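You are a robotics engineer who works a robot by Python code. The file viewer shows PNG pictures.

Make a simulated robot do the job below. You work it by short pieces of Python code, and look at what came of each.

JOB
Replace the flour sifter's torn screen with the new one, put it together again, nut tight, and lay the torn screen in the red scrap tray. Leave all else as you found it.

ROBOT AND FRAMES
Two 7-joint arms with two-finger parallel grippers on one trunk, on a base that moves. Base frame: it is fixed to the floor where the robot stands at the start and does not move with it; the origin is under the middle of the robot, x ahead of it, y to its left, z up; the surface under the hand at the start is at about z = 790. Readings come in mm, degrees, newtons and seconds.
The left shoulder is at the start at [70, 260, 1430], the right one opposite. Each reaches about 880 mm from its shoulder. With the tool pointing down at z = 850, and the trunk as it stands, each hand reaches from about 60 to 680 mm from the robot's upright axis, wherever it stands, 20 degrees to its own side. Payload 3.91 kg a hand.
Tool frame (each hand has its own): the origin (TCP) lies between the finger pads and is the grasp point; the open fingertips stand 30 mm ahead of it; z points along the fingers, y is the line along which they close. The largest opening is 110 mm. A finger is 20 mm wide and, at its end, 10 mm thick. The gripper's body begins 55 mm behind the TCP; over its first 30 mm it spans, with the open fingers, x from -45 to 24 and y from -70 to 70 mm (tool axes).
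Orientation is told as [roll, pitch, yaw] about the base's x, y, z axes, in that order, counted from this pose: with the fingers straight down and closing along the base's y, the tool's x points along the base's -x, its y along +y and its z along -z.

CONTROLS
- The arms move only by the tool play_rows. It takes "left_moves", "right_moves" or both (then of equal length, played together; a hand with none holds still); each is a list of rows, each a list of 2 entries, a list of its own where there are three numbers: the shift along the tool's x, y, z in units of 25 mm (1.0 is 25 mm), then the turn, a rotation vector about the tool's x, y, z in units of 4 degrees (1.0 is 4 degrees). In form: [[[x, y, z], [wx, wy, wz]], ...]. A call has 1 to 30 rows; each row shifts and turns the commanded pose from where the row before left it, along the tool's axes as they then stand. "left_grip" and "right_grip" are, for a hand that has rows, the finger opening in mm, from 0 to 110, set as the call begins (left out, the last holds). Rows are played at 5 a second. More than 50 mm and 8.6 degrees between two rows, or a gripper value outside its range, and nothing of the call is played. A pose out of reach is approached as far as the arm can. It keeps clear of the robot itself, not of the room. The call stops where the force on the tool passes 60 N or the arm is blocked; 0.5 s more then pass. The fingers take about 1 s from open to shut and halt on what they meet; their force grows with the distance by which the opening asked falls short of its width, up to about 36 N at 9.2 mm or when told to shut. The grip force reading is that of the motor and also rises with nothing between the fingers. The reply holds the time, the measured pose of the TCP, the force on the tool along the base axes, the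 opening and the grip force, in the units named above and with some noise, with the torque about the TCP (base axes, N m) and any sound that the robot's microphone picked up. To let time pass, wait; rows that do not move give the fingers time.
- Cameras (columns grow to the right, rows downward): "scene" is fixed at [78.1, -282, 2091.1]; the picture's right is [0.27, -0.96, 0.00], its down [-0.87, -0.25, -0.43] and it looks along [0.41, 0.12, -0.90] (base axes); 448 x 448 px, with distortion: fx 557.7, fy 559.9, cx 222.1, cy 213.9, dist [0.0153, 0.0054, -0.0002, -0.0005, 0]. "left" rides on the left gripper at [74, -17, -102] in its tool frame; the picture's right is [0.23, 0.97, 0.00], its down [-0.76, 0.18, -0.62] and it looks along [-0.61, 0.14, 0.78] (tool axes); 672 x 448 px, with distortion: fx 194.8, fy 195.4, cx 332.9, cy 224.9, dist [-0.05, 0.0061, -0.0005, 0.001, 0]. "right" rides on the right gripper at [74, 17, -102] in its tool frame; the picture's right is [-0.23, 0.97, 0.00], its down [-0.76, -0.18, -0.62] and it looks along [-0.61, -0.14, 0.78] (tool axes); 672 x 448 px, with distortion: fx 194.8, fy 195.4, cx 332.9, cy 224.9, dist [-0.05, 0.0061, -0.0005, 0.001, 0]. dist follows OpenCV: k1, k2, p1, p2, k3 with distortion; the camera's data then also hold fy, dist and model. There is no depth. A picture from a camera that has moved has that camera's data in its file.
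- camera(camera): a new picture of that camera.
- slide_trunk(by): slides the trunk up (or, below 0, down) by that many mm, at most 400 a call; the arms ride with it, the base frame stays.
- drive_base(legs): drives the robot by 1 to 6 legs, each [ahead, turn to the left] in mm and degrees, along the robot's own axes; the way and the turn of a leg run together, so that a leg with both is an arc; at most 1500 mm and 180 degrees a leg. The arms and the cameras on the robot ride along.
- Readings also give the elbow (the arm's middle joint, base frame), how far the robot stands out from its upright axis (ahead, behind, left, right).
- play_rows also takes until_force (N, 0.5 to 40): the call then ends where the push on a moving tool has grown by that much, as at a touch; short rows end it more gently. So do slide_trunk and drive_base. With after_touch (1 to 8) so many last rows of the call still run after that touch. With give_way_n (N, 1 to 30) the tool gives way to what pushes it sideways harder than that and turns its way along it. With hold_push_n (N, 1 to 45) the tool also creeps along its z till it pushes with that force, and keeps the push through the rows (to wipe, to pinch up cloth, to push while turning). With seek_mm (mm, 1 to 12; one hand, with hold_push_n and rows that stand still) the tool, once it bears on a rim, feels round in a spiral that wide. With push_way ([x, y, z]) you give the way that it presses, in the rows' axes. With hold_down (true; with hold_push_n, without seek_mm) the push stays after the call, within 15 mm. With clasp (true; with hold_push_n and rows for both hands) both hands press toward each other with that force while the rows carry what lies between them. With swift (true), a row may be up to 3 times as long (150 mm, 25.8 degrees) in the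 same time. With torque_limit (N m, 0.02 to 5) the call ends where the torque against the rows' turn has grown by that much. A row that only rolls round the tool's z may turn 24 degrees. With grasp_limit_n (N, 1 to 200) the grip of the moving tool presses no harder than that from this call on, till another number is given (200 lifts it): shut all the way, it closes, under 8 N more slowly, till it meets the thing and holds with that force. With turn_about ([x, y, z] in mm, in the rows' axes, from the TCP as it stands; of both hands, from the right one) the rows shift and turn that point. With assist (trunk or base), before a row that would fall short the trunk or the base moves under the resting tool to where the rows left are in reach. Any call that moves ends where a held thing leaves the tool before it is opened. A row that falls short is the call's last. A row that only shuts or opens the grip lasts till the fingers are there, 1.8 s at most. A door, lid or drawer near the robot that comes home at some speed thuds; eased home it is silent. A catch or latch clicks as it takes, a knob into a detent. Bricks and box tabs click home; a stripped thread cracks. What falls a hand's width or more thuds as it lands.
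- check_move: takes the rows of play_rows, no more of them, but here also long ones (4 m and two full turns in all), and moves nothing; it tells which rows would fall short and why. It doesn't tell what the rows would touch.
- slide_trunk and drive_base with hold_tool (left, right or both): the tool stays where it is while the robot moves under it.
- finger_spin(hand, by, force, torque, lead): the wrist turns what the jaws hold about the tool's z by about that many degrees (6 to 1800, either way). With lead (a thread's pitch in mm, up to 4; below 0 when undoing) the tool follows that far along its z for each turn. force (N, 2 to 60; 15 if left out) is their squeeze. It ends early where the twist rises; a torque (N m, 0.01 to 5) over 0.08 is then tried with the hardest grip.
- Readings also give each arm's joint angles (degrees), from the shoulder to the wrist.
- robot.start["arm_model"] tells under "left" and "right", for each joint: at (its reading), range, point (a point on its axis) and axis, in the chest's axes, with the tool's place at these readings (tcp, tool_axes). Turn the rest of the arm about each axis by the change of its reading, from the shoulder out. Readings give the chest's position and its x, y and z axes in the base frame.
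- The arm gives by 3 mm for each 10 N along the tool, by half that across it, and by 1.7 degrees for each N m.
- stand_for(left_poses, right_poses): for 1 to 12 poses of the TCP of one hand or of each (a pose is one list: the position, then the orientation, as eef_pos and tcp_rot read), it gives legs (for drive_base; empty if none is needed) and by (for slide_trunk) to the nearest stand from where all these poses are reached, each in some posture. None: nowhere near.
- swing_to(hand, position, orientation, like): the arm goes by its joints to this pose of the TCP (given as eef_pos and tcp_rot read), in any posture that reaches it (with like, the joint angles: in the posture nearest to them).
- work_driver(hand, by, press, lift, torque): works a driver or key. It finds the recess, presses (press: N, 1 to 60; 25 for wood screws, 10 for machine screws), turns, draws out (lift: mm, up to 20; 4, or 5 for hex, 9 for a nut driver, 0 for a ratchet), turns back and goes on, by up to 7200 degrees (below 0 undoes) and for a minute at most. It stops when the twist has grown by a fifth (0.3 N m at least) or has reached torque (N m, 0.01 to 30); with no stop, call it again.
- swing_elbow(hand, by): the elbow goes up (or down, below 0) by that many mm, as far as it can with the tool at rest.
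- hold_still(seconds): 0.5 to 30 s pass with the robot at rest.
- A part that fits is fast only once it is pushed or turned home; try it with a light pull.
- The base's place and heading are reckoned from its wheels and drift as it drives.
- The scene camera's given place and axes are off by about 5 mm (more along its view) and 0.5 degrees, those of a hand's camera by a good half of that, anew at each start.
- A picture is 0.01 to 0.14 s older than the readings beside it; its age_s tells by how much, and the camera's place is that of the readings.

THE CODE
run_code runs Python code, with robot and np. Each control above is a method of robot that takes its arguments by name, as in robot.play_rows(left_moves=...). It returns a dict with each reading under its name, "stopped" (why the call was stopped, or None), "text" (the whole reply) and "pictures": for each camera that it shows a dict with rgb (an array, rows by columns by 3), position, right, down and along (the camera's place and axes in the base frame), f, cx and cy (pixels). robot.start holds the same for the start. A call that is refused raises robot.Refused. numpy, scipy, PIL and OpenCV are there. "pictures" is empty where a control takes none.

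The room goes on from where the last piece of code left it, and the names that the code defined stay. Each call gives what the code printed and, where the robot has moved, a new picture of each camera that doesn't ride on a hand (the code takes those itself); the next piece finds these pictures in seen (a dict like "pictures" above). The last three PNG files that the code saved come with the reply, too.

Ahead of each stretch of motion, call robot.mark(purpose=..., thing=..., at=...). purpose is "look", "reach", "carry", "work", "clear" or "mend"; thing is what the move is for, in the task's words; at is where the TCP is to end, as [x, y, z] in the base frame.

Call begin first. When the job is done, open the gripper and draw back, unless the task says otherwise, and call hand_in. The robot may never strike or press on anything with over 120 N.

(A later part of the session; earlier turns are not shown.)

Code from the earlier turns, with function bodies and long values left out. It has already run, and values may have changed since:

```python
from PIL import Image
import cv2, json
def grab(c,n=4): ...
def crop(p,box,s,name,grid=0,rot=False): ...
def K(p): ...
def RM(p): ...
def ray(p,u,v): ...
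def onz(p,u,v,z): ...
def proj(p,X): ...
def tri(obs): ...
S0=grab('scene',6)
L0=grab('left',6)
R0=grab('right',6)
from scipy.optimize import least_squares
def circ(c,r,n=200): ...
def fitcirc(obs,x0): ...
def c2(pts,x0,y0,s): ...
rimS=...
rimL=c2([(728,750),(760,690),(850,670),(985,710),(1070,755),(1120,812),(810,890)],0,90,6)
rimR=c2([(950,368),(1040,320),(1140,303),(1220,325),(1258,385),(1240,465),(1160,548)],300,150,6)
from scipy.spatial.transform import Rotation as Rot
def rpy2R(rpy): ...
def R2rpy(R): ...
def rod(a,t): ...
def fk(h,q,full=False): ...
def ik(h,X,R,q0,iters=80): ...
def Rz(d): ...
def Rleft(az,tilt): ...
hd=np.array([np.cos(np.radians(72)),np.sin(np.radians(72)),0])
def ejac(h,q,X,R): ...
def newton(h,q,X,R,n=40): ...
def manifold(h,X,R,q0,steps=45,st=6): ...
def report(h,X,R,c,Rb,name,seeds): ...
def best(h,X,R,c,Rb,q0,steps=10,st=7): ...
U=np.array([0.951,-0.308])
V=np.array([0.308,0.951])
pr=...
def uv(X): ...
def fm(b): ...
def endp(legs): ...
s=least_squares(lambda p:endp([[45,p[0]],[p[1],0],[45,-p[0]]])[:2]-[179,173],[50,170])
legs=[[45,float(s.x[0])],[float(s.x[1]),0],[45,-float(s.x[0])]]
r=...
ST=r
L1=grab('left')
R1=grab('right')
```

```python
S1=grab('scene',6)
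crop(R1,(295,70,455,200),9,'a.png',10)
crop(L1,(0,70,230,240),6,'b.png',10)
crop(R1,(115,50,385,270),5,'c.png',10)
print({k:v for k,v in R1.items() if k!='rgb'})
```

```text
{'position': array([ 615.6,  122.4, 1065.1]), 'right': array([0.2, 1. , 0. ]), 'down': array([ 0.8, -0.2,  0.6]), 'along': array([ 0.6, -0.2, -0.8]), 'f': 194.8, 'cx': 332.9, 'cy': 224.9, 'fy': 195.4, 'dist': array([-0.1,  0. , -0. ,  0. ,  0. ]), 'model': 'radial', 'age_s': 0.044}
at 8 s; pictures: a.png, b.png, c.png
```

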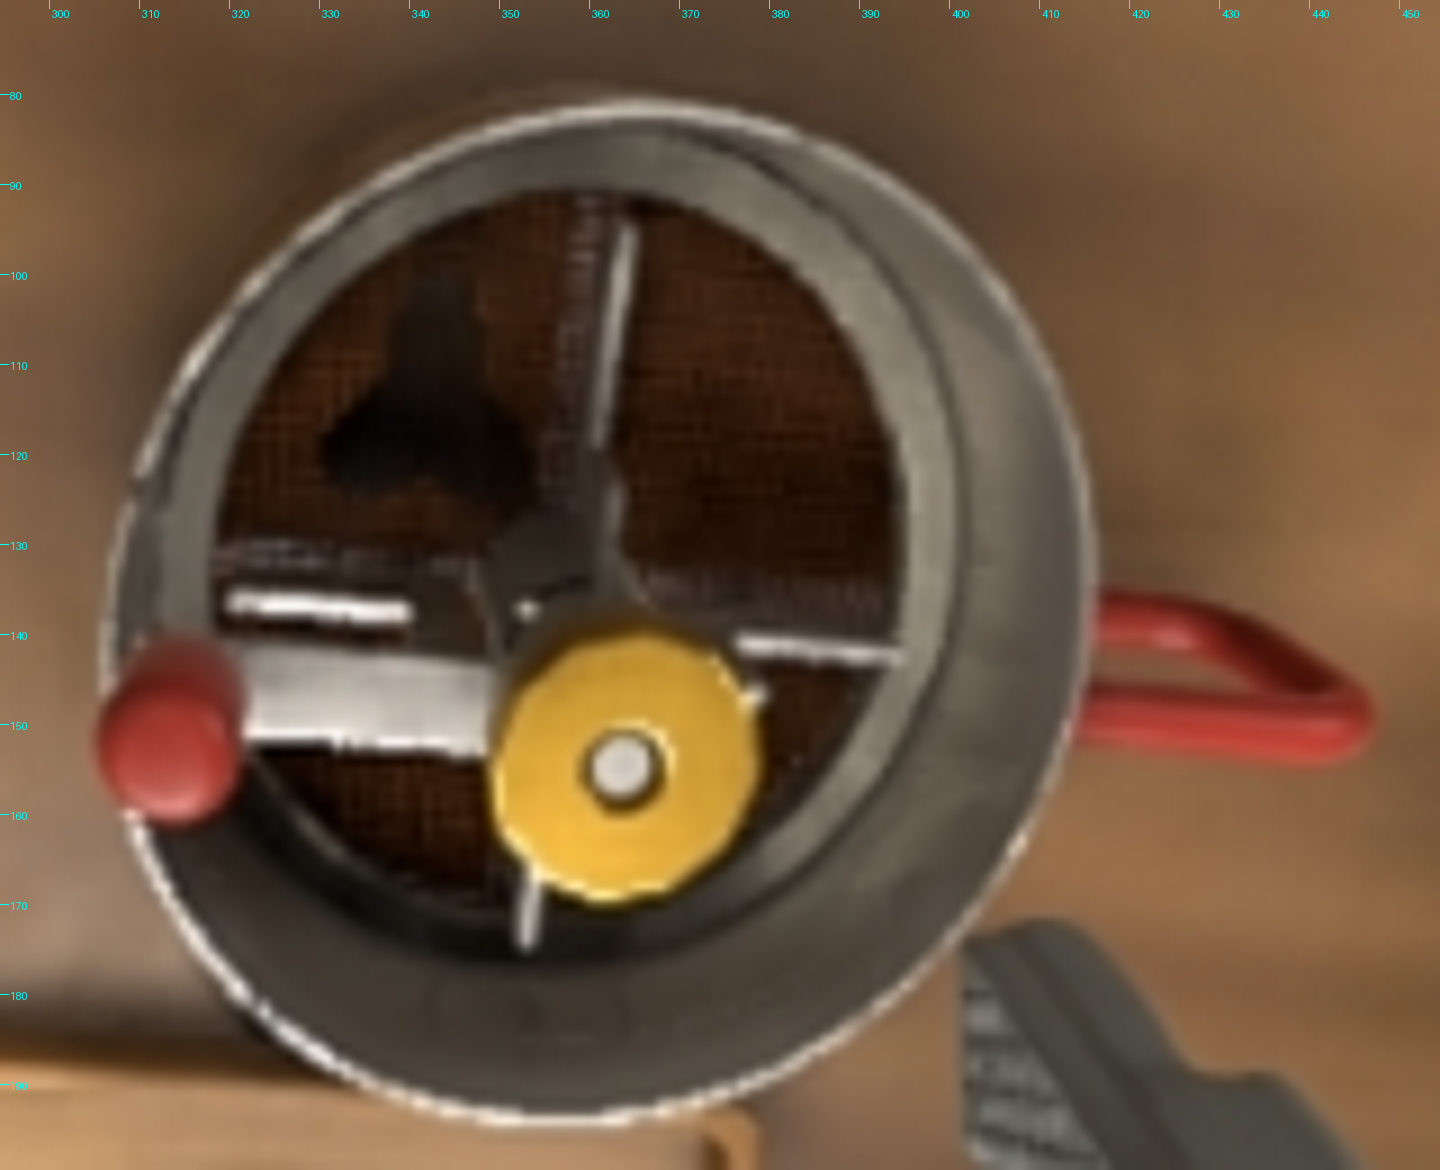

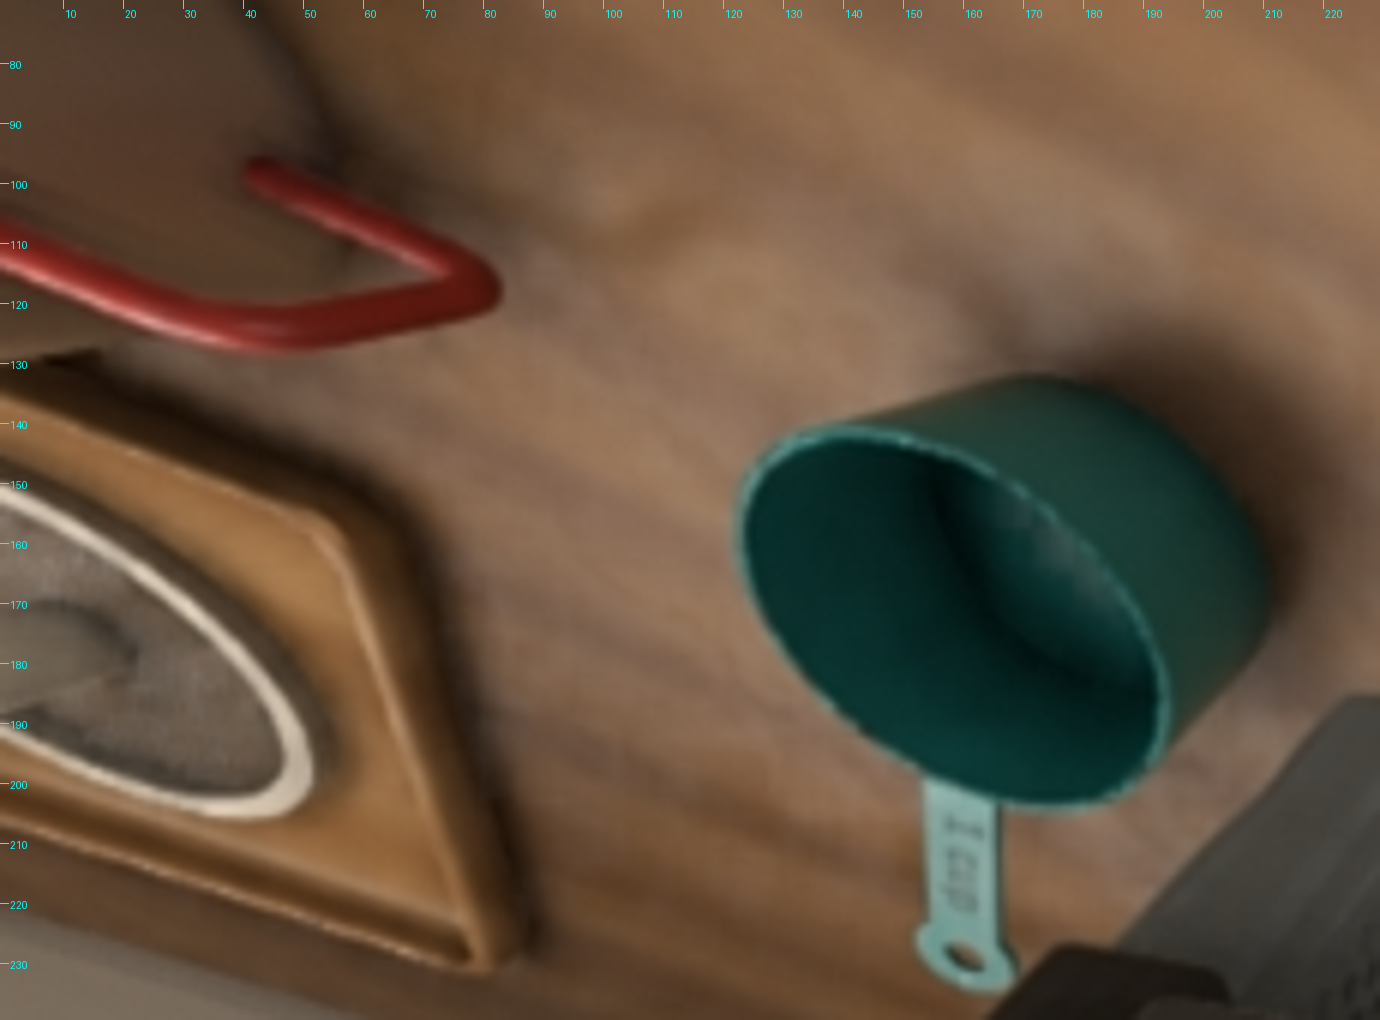

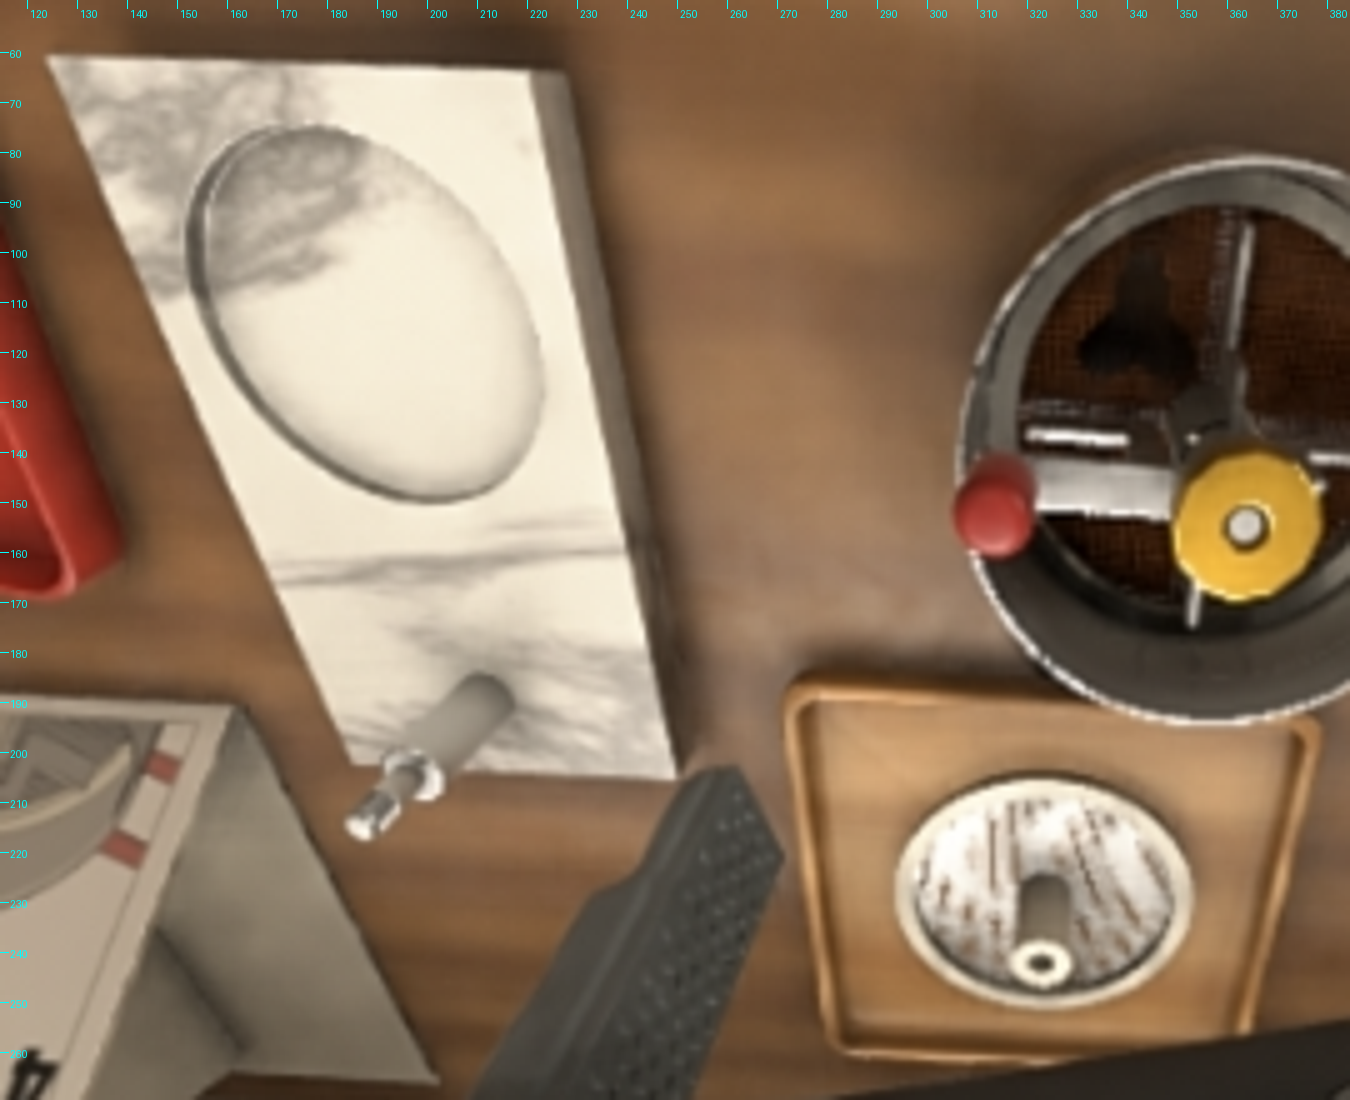

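```python
np.set_printoptions(precision=2,suppress=True)
def pose(r,h): return np.array(r[h+'_eef_pos'],float),rpy2R(r[h+'_tcp_rot'])
MOUNT={}
for h,p,r in (('right',R0,robot.start),('left',L0,robot.start)):
    X,R=pose(r,h)
    print(h,R.T@(p['position']-X),RM(p)@R)
    sg=1 if h=='right' else -1
    # nominal mount
    cp=np.array([74,17*sg,-102.]);al=-cp/np.linalg.norm(cp)
    MOUNT[h]=(cp,RM(p)@R)
    pt=dict(p);pt['position']=cp;pt['right'],pt['down'],pt['along']=MOUNT[h][1]
    print(proj(pt,[[10,55,30],[-10,55,30],[10,-55,30],[-10,-55,30]]))
print(np.round(RM(R0)@pose(robot.start,'right')[1],4).tolist(),np.round(RM(R1)@pose(ST,'right')[1],4).tolist())
crop(R1,(390,160,450,250),12,'a.png',5);crop(R1,(220,190,280,280),12,'b.png',5)
crop(S1,(160,170,250,260),12,'c.png',5)
```

```text
right [  73.65   16.67 -101.93] [[-0.23  0.97  0.  ]
 [-0.76 -0.18 -0.62]
 [-0.61 -0.14  0.78]]
[[405.55 168.38]
 [405.67 192.72]
 [262.29 198.72]
 [272.63 218.63]]
left [  73.93  -18.35 -101.67] [[ 0.23  0.97 -0.  ]
 [-0.76  0.18 -0.62]
 [-0.61  0.14  0.78]]
[[403.64 198.49]
 [393.25 218.44]
 [260.38 168.33]
 [260.26 192.64]]
[[-0.2255, 0.9742, 0.0004], [-0.763, -0.1764, -0.6219], [-0.6058, -0.1405, 0.7831]] [[-0.2295, 0.9733, 0.0008], [-0.7599, -0.1787, -0.625], [-0.6082, -0.1441, 0.7806]]
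at 8 s; pictures: a.png, b.png, c.png
```

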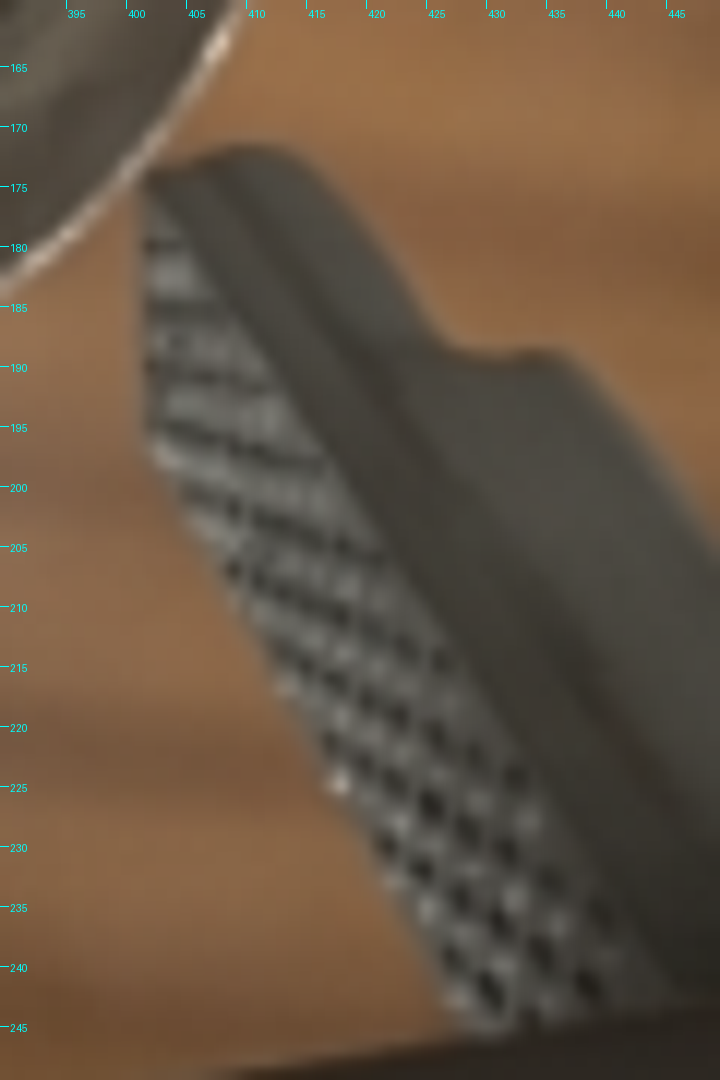

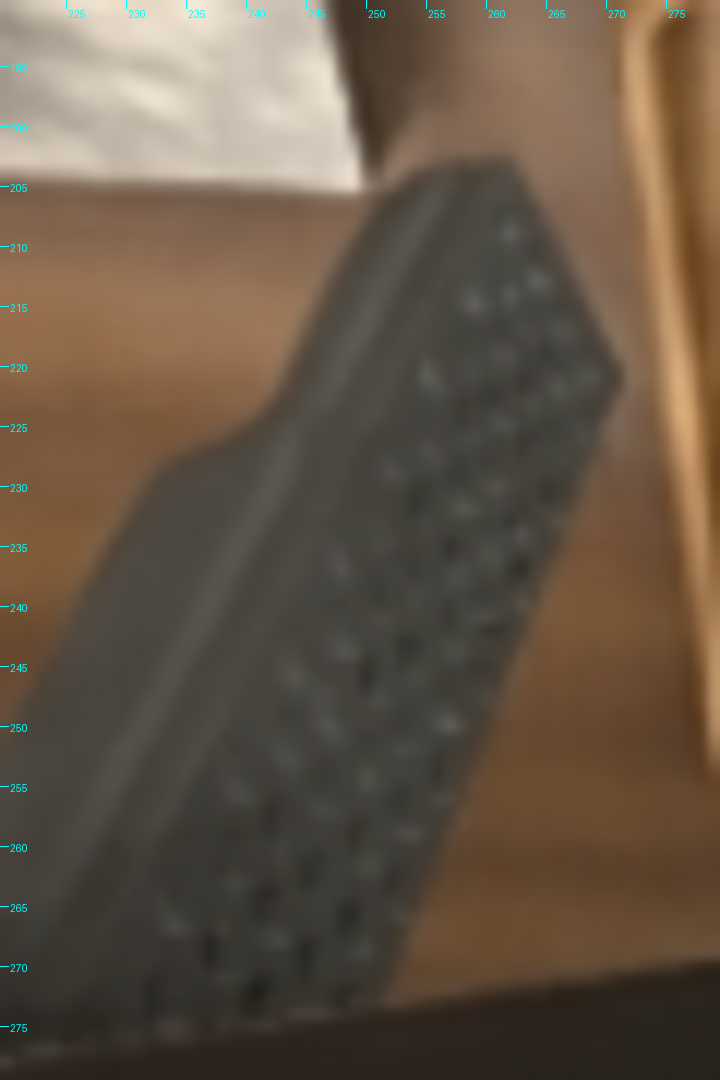

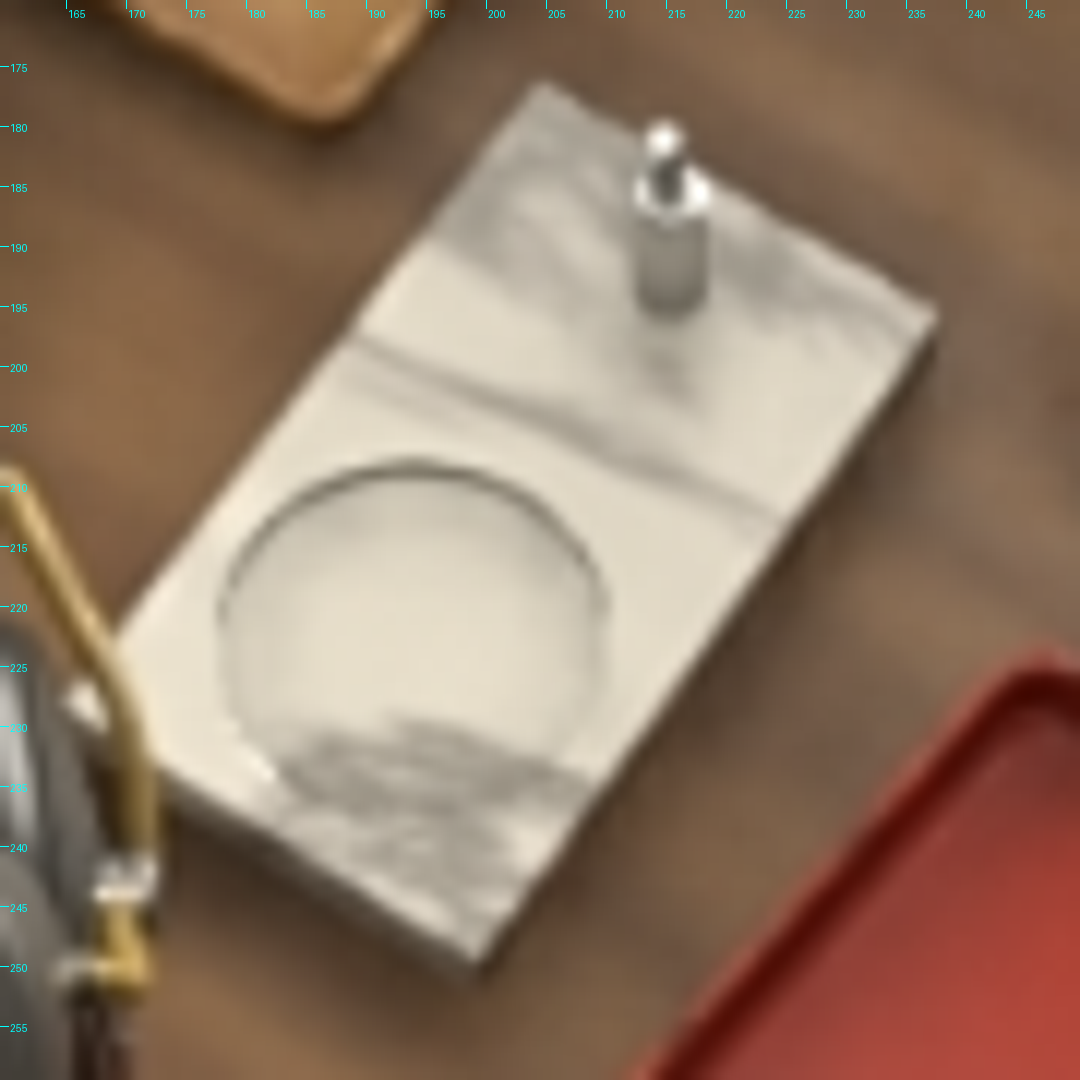

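```python
def grab(c,n=6):
    ps=[robot.camera(camera=c)['pictures'][c] for i in range(n)]
    p=dict(ps[-1]); p['rgb']=np.clip(np.mean([q['rgb'].astype(np.float32) for q in ps],0)+0.5,0,255).astype(np.uint8)
    for k in ('position','right','down','along'): p[k]=np.mean([q[k] for q in ps],0)
    p['sd']=np.std([q['position'] for q in ps],0); p['cam']=c
    return p
R1=grab('right',8);L1=grab('left',8);print(R1['position'],R1['sd'],L1['position'],L1['sd'])
print(robot.camera(camera='right').keys())
def multi(items,name):
    ims=[crop(p,b,s,'/tmp/t.png',g) for p,b,s,g in items]
    W=sum(i.width for i in ims)+10*len(ims);H=max(i.height for i in ims)
    o=Image.new('RGB',(W,H));x=0
    for i in ims:o.paste(i,(x,0));x+=i.width+10
    o.save(name)
multi([(L1,(235,160,285,230),12,5),(L1,(380,190,430,260),12,5)],'a.png')
crop(R1,(460,110,660,295),7,'b.png',10)
crop(S1,(5,45,105,165),11,'c.png',5)
```

```text
[ 615.6  122.4 1065.1] [0. 0. 0.] [ 612.   531.8 1057.3] [0. 0. 0.]
dict_keys(['stopped', 'text', 'taken', 'pictures'])
at 8 s; pictures: a.png, b.png, c.png
```

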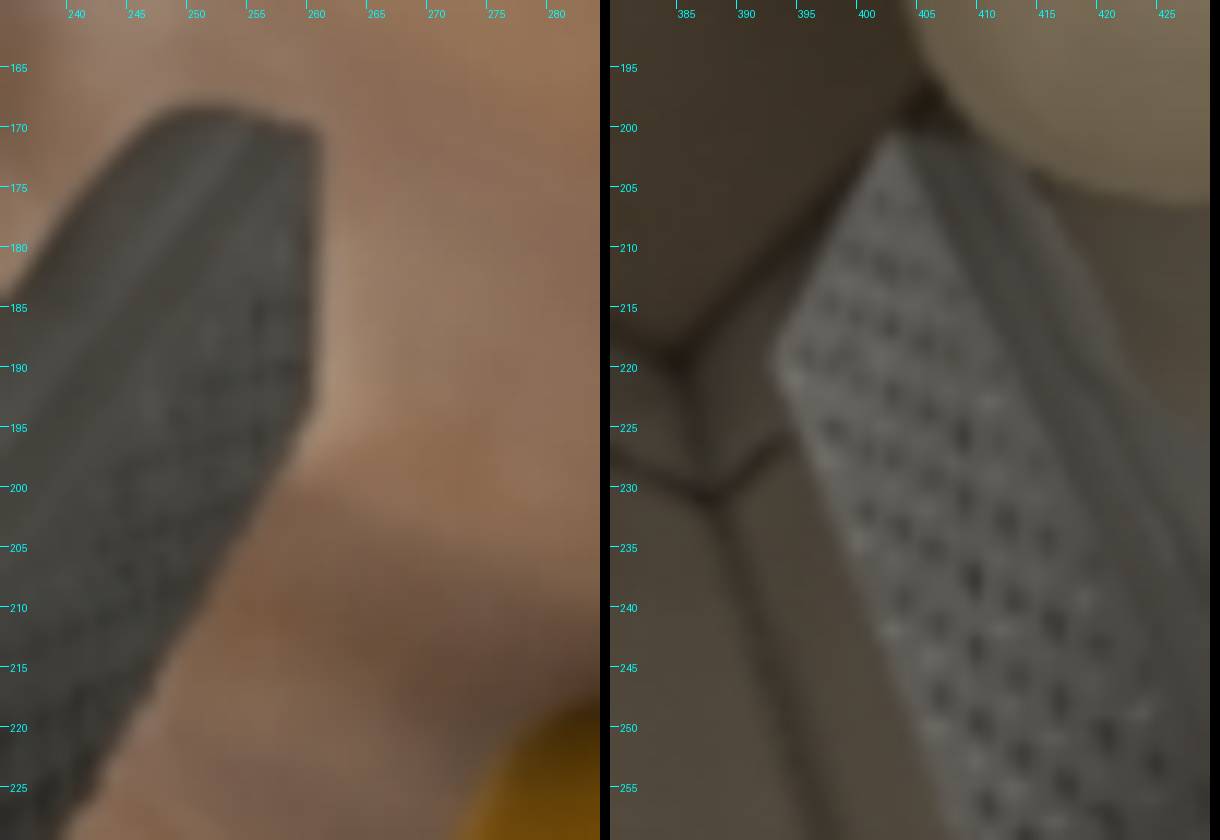

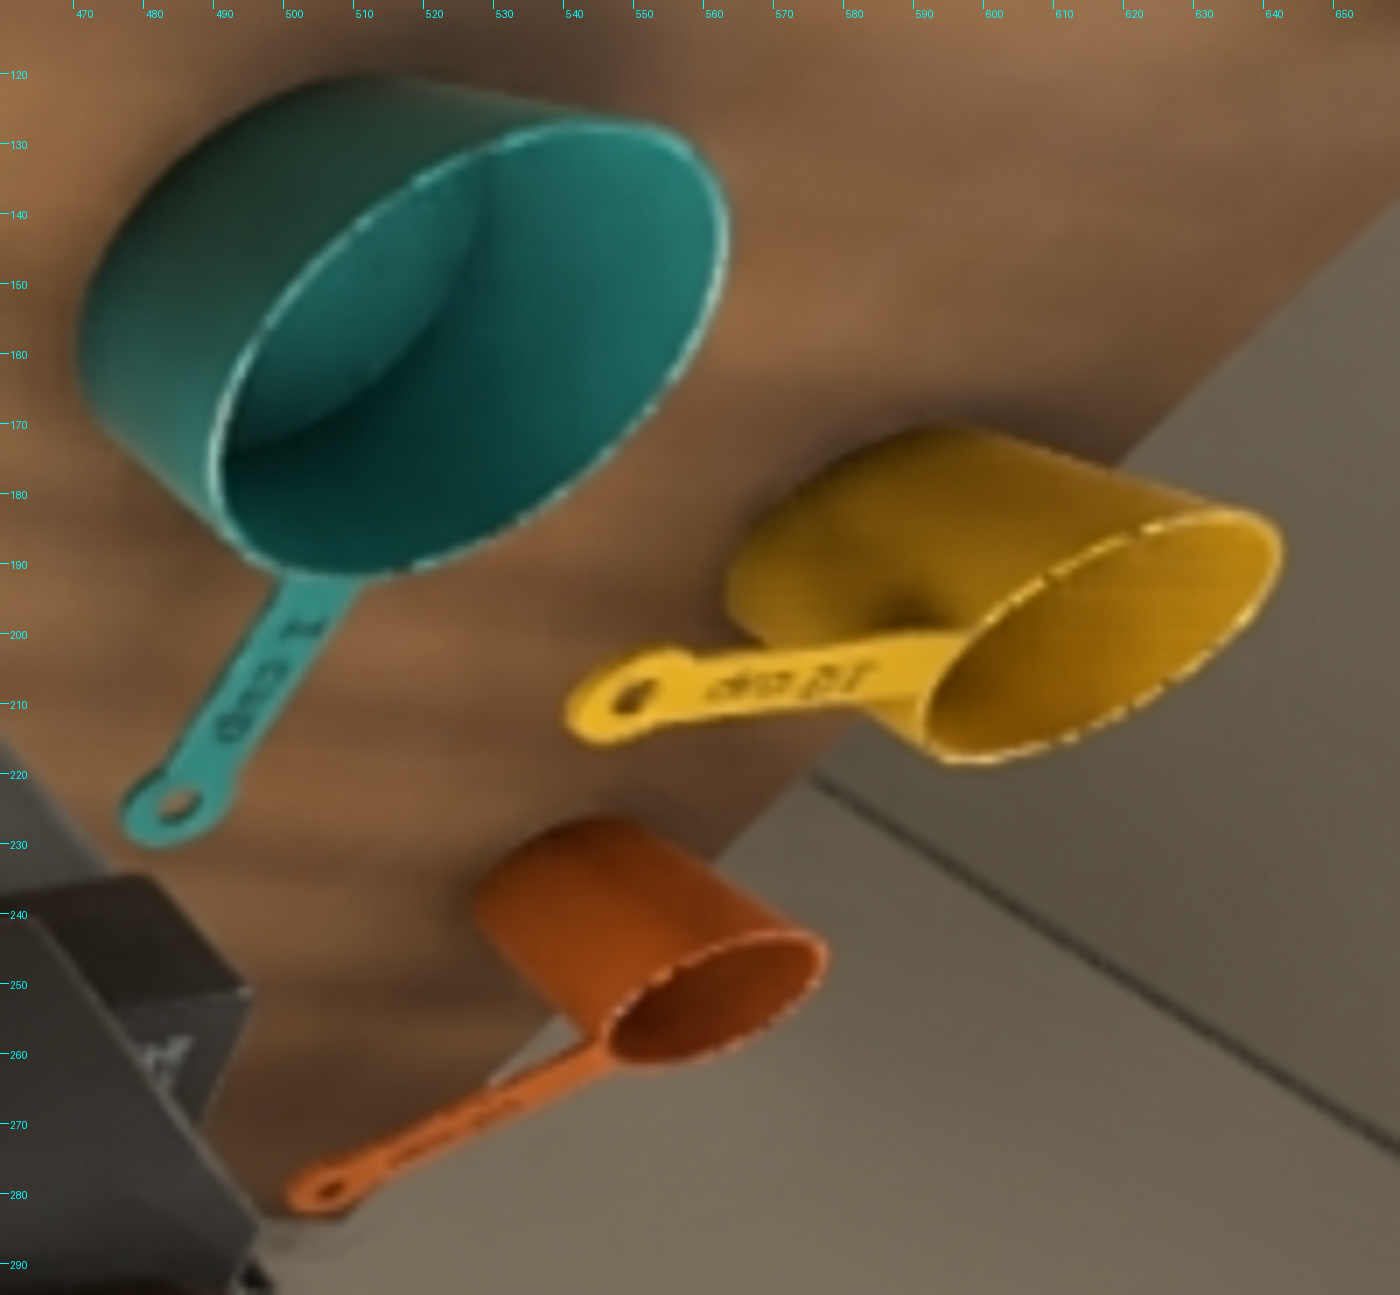

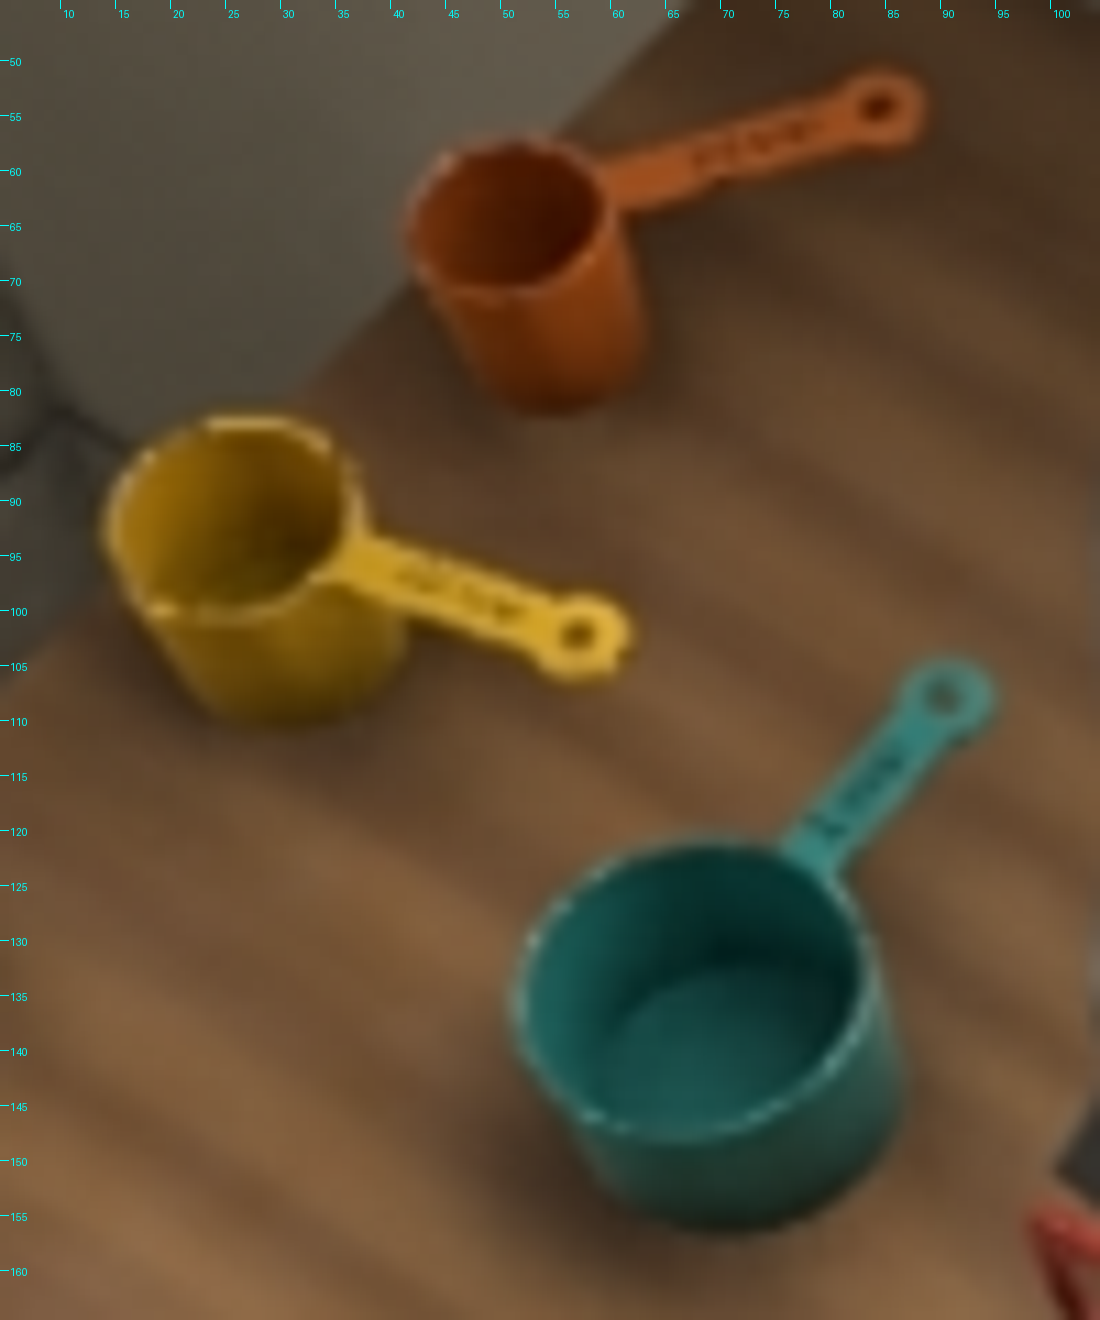

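```python
VIEWS={'S':('scene',S0,True),'R0':('right',R0,True),'L0':('left',L0,True),'R1':('right',R1,False),'L1':('left',L1,False)}
def cc(x0,y0,s,a,b): return (x0+a/s-0.5,y0+b/s-0.5)
PT={
 'nut':{'S':(126.6,165.6),'L0':cc(0,90,6,890,913),'R1':cc(295,70,9,624,768)},
 'knob':{'S':(141.7,174),'L0':cc(0,90,6,666,852),'R1':cc(295,70,9,167,755)},
 'pegtop':{'S':(214.7,181),'L0':cc(0,90,6,80,800),'R1':cc(115,50,5,362,826)},
 'pegsh':{'S':(215.4,185.2),'L0':cc(0,90,6,188,748),'R0':cc(300,150,6,255,643),'R1':cc(115,50,5,413,775)},
 'c1':{'S':(204.6,176),'L0':cc(0,90,6,567,793),'R0':cc(300,150,6,390,612),'R1':cc(115,50,5,677,779)},
 'c2':{'S':(237.7,195.5),'L0':cc(0,90,6,174,655),'R0':cc(300,150,6,95,595),'R1':cc(115,50,5,352,764)},
 'c3':{'L0':cc(0,90,6,448,297),'R0':cc(300,150,6,515,138),'R1':cc(115,50,5,529,70)},
 'c4':{'S':(199,249.7),'R0':cc(300,150,6,115,106),'R1':cc(115,50,5,46,56)},
 'c3b':{'L0':cc(0,90,6,525,275),'R1':cc(115,50,5,566,74)},
 'tealh':{'S':(90.2,107.8),'R0':cc(300,150,6,1390,704),'R1':cc(460,110,7,180,805),'L1':cc(0,70,6,963,958)},
 'yelh':{'S':(57,102.2),'R1':cc(460,110,7,635,697)},
 'orah':{'S':(84.3,54),'R1':cc(460,110,7,331,1191)},
 'newtop':{'S':cc(90,100,8,713,297),'R1':cc(115,50,5,1041,963)},
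}
CI={
 'rim':({'S':rimS,'L0':rimL,'R0':rimR,'R1':c2([(103,680),(145,460),(210,330),(370,190),(520,118),(640,107),(790,132),(950,235),(1060,410),(1092,570),(1075,720),(1015,855),(900,995),(740,1090),(560,1119),(400,1095),(280,1030),(170,900)],295,70,9)},[690,130,856,55]),
 'teal':({'S':c2([(518,1000),(533,940),(600,872),(710,840),(850,900),(872,975),(832,1060),(770,1112),(680,1138),(592,1117)],5,45,11),
          'R1':c2([(215,470),(245,360),(360,222),(500,140),(590,124),(680,145),(724,235),(690,350),(590,470),(420,567),(330,575),(240,545)],460,110,7),
          'L1':c2([(738,530),(770,455),(850,430),(950,453),(1070,530),(1140,620),(1165,700),(1140,780),(1050,808),(920,768),(830,705),(765,620)],0,70,6)},[760,330,835,40]),
 'newrim':({'S':c2([(571,345),(620,257),(720,223),(825,257),(868,345),(820,445),(715,480),(610,440)],90,100,8),
          'R1':c2([(905,893),(945,820),(1043,788),(1140,820),(1184,893),(1140,972),(1043,1002),(945,972)],115,50,5),
          'L1':c2([(10,492),(100,542),(180,603),(260,690),(298,770),(260,808),(160,795),(80,767),(10,738)],0,70,6)},[840,48,800,50]),
 'dish':({'R0':c2([(145,290),(185,375),(280,412),(390,375),(438,275),(395,190),(300,160)],300,150,6),
          'R1':c2([(184,235),(215,165),(310,125),(420,165),(500,260),(544,390),(510,478),(430,504),(340,475),(250,400),(200,315)],115,50,5),
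          'S':c2([(217,620),(270,510),(410,458),(550,510),(609,620)],160,170,12)},[615,-62,805,42]),
}
FING={'right':[((10,55,30),(401.2,173.6)),((-10,55,30),(401.6,197)),((10,-55,30),(262,202.5)),((-10,-55,30),(271.6,221))],
      'left':[((10,55,30),(403,200.3)),((-10,55,30),(392.6,219.7)),((10,-55,30),(261.3,170)),((-10,-55,30),(260.7,193.5))]}
def nomR(h):
    sg=1 if h=='right' else -1
    al=-np.array([74,17*sg,0.]);a=al/np.linalg.norm(al)
    pit=np.arcsin(0.6228)
    along=a*np.sin(pit)+np.array([0,0,np.cos(pit)]); down=a*np.cos(pit)-np.array([0,0,np.sin(pit)])
    return np.array([np.cross(down,along),down,along])
print(nomR('right'),nomR('left'))
def setpose(p,pos,R):
    q=dict(p);q['position']=pos;q['right'],q['down'],q['along']=R;return q
def applyd(p,d):
    R=RM(p);return setpose(p,np.array(p['position'])+R.T@d[:3],Rot.from_rotvec(np.radians(d[3:])).as_matrix().T@R)
def toolcam(h,d=None):
    p=setpose(R0,np.array([74,17 if h=='right' else -17,-102.]),nomR(h))
    return applyd(p,CAL[h] if d is None else d)
def BA(VIEWS,PT,CI,extra=None,verbose=True):
    vn=[k for k in VIEWS if VIEWS[k][0]!='scene'];pn=list(PT);cn=list(CI)
    x0=[np.zeros(18),np.zeros(3),np.zeros(3),np.zeros(6*len(vn))]
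    for k in pn: x0.append(tri([(VIEWS[v][1],)+tuple(o) for v,o in PT[k].items()])[0])
    for k in cn: x0.append(np.array(CI[k][1],float))
    x0=np.concatenate(x0)
    def unpack(x):
        cal={'scene':x[0:6],'right':x[6:12],'left':x[12:18]};od=x[18:21];fg=x[21:24];i=24;cams={}
        for k,(c,p,pre) in VIEWS.items():
            d=cal[c].copy()
            if c!='scene': d=d+x[i:i+6];i+=6
            q=applyd(p,d)
            if pre:
                Rr=Rz(od[2]);ctr=np.array([175,177,0.])
                q=setpose(q,Rr@(q['position']-ctr)+ctr+[od[0],od[1],0],RM(q)@Rr.T)
            cams[k]=q
        P={k:x[i+3*j:i+3*j+3] for j,k in enumerate(pn)};i+=3*len(pn)
        C={k:x[i+4*j:i+4*j+4] for j,k in enumerate(cn)}
        return cal,od,fg,cams,P,C
    und={}
    def nrm(v,pts):
        key=(v,id(pts))
        if key not in und:
            p=VIEWS[v][1];n=cv2.undistortPointsIter(np.array(pts,float)[:,None,:],K(p),np.array(p['dist'],float),None,None,(3,100,1e-9))[:,0]
            und[key]=np.c_[n,np.ones(len(n))]
        return und[key]
    def f(x,show=False):
        cal,od,fg,cams,P,C=unpack(x);res=[]
        res+=[cal['scene']/[5,5,10,.5,.5,.5],cal['right']/[2.5,2.5,4,.35,.35,.35],cal['left']/[2.5,2.5,4,.35,.35,.35],od/[5,5,1],fg/[0.7,0.4,0.7],x[24:24+6*len(vn)]/np.tile([.5,.5,.5,.1,.1,.1],len(vn))]
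        for h in FING:
            tc=toolcam(h,cal[h]);Xs=np.array([a for a,b in FING[h]],float);Xs=Xs+np.sign(Xs)*fg
            e=(proj(tc,Xs)-np.array([b for a,b in FING[h]])).ravel();res.append(e/0.4)
            if show:print(h,e)
        for k in pn:
            for v,o in PT[k].items():
                e=proj(cams[v],P[k])[0]-o;res.append(e/0.45)
                if show and np.abs(e).max()>0.8:print(k,v,e)
        for k in cn:
            for v,pts in CI[k][0].items():
                q=cams[v];d=nrm(v,pts)@RM(q);o=q['position'];t=(C[k][2]-o[2])/d[:,2];X=o+d*t[:,None]
                e=(np.hypot(X[:,0]-C[k][0],X[:,1]-C[k][1])-C[k][3])/(t/q['f']);res.append(e/0.9)
                if show:print(k,v,'rms',round(float(np.sqrt((e**2).mean())),2))
        res.append([(P['c1'][2]-P['c2'][2])/.3,(P['c1'][2]-P['c3'][2])/.3,(P['c1'][2]-P['c4'][2])/.3,(C['dish'][2]-P['c1'][2])/.3])
        res+=[(P['pegtop'][:2]-P['pegsh'][:2])/.3,(P['c3'][:2]-P['c3b'][:2])/.3,(P['newtop'][:2]-C['newrim'][:2])/.3]
        if extra: res+=extra(P,C)
        return np.concatenate(res)
    s=least_squares(f,x0,loss='soft_l1',x_scale='jac')
    if verbose:f(s.x,True)
    return unpack(s.x)
CAL,OD,FG,CAMS,PP,CC=BA(VIEWS,PT,CI,lambda P,C:[(P['nut'][:2]-C['rim'][:2])/.3])
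print(CAL,OD,FG);print(PP);print(CC)
```

```text
[[-0.22  0.97  0.  ]
 [-0.76 -0.18 -0.62]
 [-0.61 -0.14  0.78]] [[ 0.22  0.97  0.  ]
 [-0.76  0.18 -0.62]
 [-0.61  0.14  0.78]]
right [ 0.11  0.15 -0.09 -0.3  -0.18 -0.27  0.11  0.22]
left [-0.11 -0.27  0.2  -0.21 -0.27  0.23  0.2   0.33]
rim S rms 0.21
rim L0 rms 0.66
rim R0 rms 0.56
rim R1 rms 0.32
teal S rms 0.28
teal R1 rms 0.27
teal L1 rms 0.2
newrim S rms 0.33
newrim R1 rms 0.44
newrim L1 rms 0.65
dish R0 rms 0.23
dish R1 rms 0.54
dish S rms 0.27
{'scene': array([ 2.16,  1.72,  3.67, -0.28, -0.01,  0.22]), 'right': array([ 0.39, -2.73, -3.88, -0.06,  0.43, -0.09]), 'left': array([ 0.79, -0.55, -1.25,  0.14, -0.16, -0.12])} [-5.83  6.5  -0.11] [-0.15 -0.06 -0.05]
{'nut': array([678.51, 138.03, 885.37]), 'knob': array([664.33,  93.48, 890.05]), 'pegtop': array([701.14, -82.58, 874.8 ]), 'pegsh': array([701.13, -82.64, 851.81]), 'c1': array([741.49, -41.1 , 809.4 ]), 'c2': array([ 709.98, -139.94,  809.47]), 'c3': array([573.67,  13.07, 809.4 ]), 'c4': array([542.3 , -85.91, 809.36]), 'c3b': array([573.68,  13.02, 790.44]), 'tealh': array([846.  , 310.61, 838.37]), 'yelh': array([839.13, 404.44, 838.02]), 'orah': array([1014.76,  393.32,  838.65]), 'newtop': array([827.43,  54.47, 829.36])}
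{'rim': array([678.59, 138.  , 860.26,  55.91]), 'teal': array([751.69, 338.8 , 837.58,  41.92]), 'newrim': array([827.43,  54.45, 799.24,  50.34]), 'dish': array([607.32, -52.  , 809.4 ,  41.02])}
at 8 s; pictures: none, as the robot has not moved
```

```python
AX=np.array([678.55,138.0])
def onplane(p,u,v,az,off=0,c=None):
    c=AX if c is None else c
    d=ray(p,u,v);o=p['position'];e=np.array([np.cos(np.radians(az)),np.sin(np.radians(az)),0]);n=np.array([e[1],-e[0],0])
    t=((np.r_[c,0]-o)@n+off)/(d@n);X=o+t*d;return np.array([(X-np.r_[c,0])@e,X[2]])
hR=c2([(1090,720),(1200,730),(1310,738),(1350,715),(1290,670),(1220,625),(1180,620),(1105,615)],295,70,9)
hL=c2([(5,243),(100,285),(190,320),(270,330),(370,312),(450,295),(478,285),(450,262),(350,213),(262,175)],0,70,6)
for az in (71,72.3,73.5):
    print(az,'R',np.array([onplane(CAMS['R1'],u,v,az) for u,v in hR]).round(1).tolist())
    print(az,'L',np.array([onplane(CAMS['L1'],u,v,az) for u,v in hL]).round(1).tolist())
c=CAMS['R1']
nutpts=c2([(492,780),(512,705),(560,655),(640,634),(715,660),(755,720),(757,790),(725,850),(670,890),(600,903),(535,878),(500,830)],295,70,9)
print('nut r',[round(np.hypot(*(onz(c,u,v,885.4)[:2]-AX)),1) for u,v in nutpts])
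print('nut ang',[round(np.degrees(np.arctan2(*(onz(c,u,v,885.4)[:2]-AX)[::-1]))) for u,v in nutpts])
print('spindle',[onz(c,*cc(295,70,9,a,b),885.4) for a,b in [(595,768),(648,768),(583,768),(665,768)]])
print('knob',[onz(c,*cc(295,70,9,a,b),888) for a,b in [(96,750),(240,755)]])
print('new hub',[onz(c,*cc(115,50,5,a,b),829.4) for a,b in [(1010,963),(1073,963),(1028,963),(1054,963)]])
print('screen rim', fitcirc([(c,c2([(640,135),(800,205),(920,350),(958,510),(930,680),(830,850),(700,938),(560,966),(400,930),(280,830),(165,560),(190,420)],295,70,9))],[678,138,805,52]))
multi([(L0,(100,195,195,260),14,5)],'a.png')
multi([(R0,(450,195,525,245),14,5)],'b.png')
im=R1['rgb'].astype(float);g=dict(R1);g['rgb']=(255*(im/255)**0.55).astype(np.uint8)
crop(g,(310,85,405,180),13,'c.png',5)
```

```text
71 R [[62.9, 849.8], [77.5, 848.9], [92.9, 846.9], [104.6, 834.0], [105.4, 813.8], [104.4, 791.4], [98.1, 791.2], [85.4, 793.6]]
71 L [[69.6, 848.4], [81.4, 848.6], [92.3, 847.7], [97.7, 841.6], [97.7, 825.3], [97.2, 809.9], [95.9, 802.9], [88.2, 799.8], [70.3, 799.2], [56.9, 800.2]]
72.3 R [[60.6, 854.9], [74.3, 855.1], [88.5, 854.4], [99.3, 842.8], [100.0, 823.6], [99.1, 801.9], [93.3, 801.1], [81.6, 802.2]]
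72.3 L [[72.0, 850.1], [84.1, 850.7], [95.2, 850.0], [100.8, 844.2], [100.8, 828.0], [100.2, 812.8], [98.9, 805.8], [91.0, 802.5], [72.8, 801.4], [59.0, 802.0]]
73.5 R [[58.7, 859.2], [71.6, 860.4], [84.9, 860.8], [94.9, 850.3], [95.5, 831.7], [94.7, 810.7], [89.3, 809.4], [78.4, 809.4]]
73.5 L [[74.4, 851.9], [86.8, 852.7], [98.1, 852.4], [103.8, 846.7], [103.8, 830.7], [103.2, 815.7], [101.9, 808.7], [93.8, 805.3], [75.2, 803.6], [61.1, 803.8]]
nut r [np.float64(13.6), np.float64(13.6), np.float64(13.6), np.float64(13.4), np.float64(13.7), np.float64(13.9), np.float64(14.3), np.float64(14.5), np.float64(14.5), np.float64(14.6), np.float64(14.4), np.float64(14.0)]
nut ang [-99, -132, -161, 165, 130, 98, 68, 40, 12, -18, -49, -76]
spindle [array([677.73, 135.17, 885.4 ]), array([679.02, 140.51, 885.4 ]), array([677.43, 133.97, 885.4 ]), array([679.44, 142.22, 885.4 ])]
knob [array([662.78,  86.32, 888.  ]), array([666.83, 100.3 , 888.  ])]
new hub [array([824.78,  44.5 , 829.4 ]), array([829.92,  64.98, 829.4 ]), array([826.25,  50.36, 829.4 ]), array([828.37,  58.81, 829.4 ])]
screen rim (array([ 611.49,  123.91, 1066.3 ,    0.  ]), array([-0., -0., -0., -0., -0.,  0.,  0., -0., -0., -0.,  0.,  0.]))
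at 8 s; pictures: t.png, b.png, c.png
```

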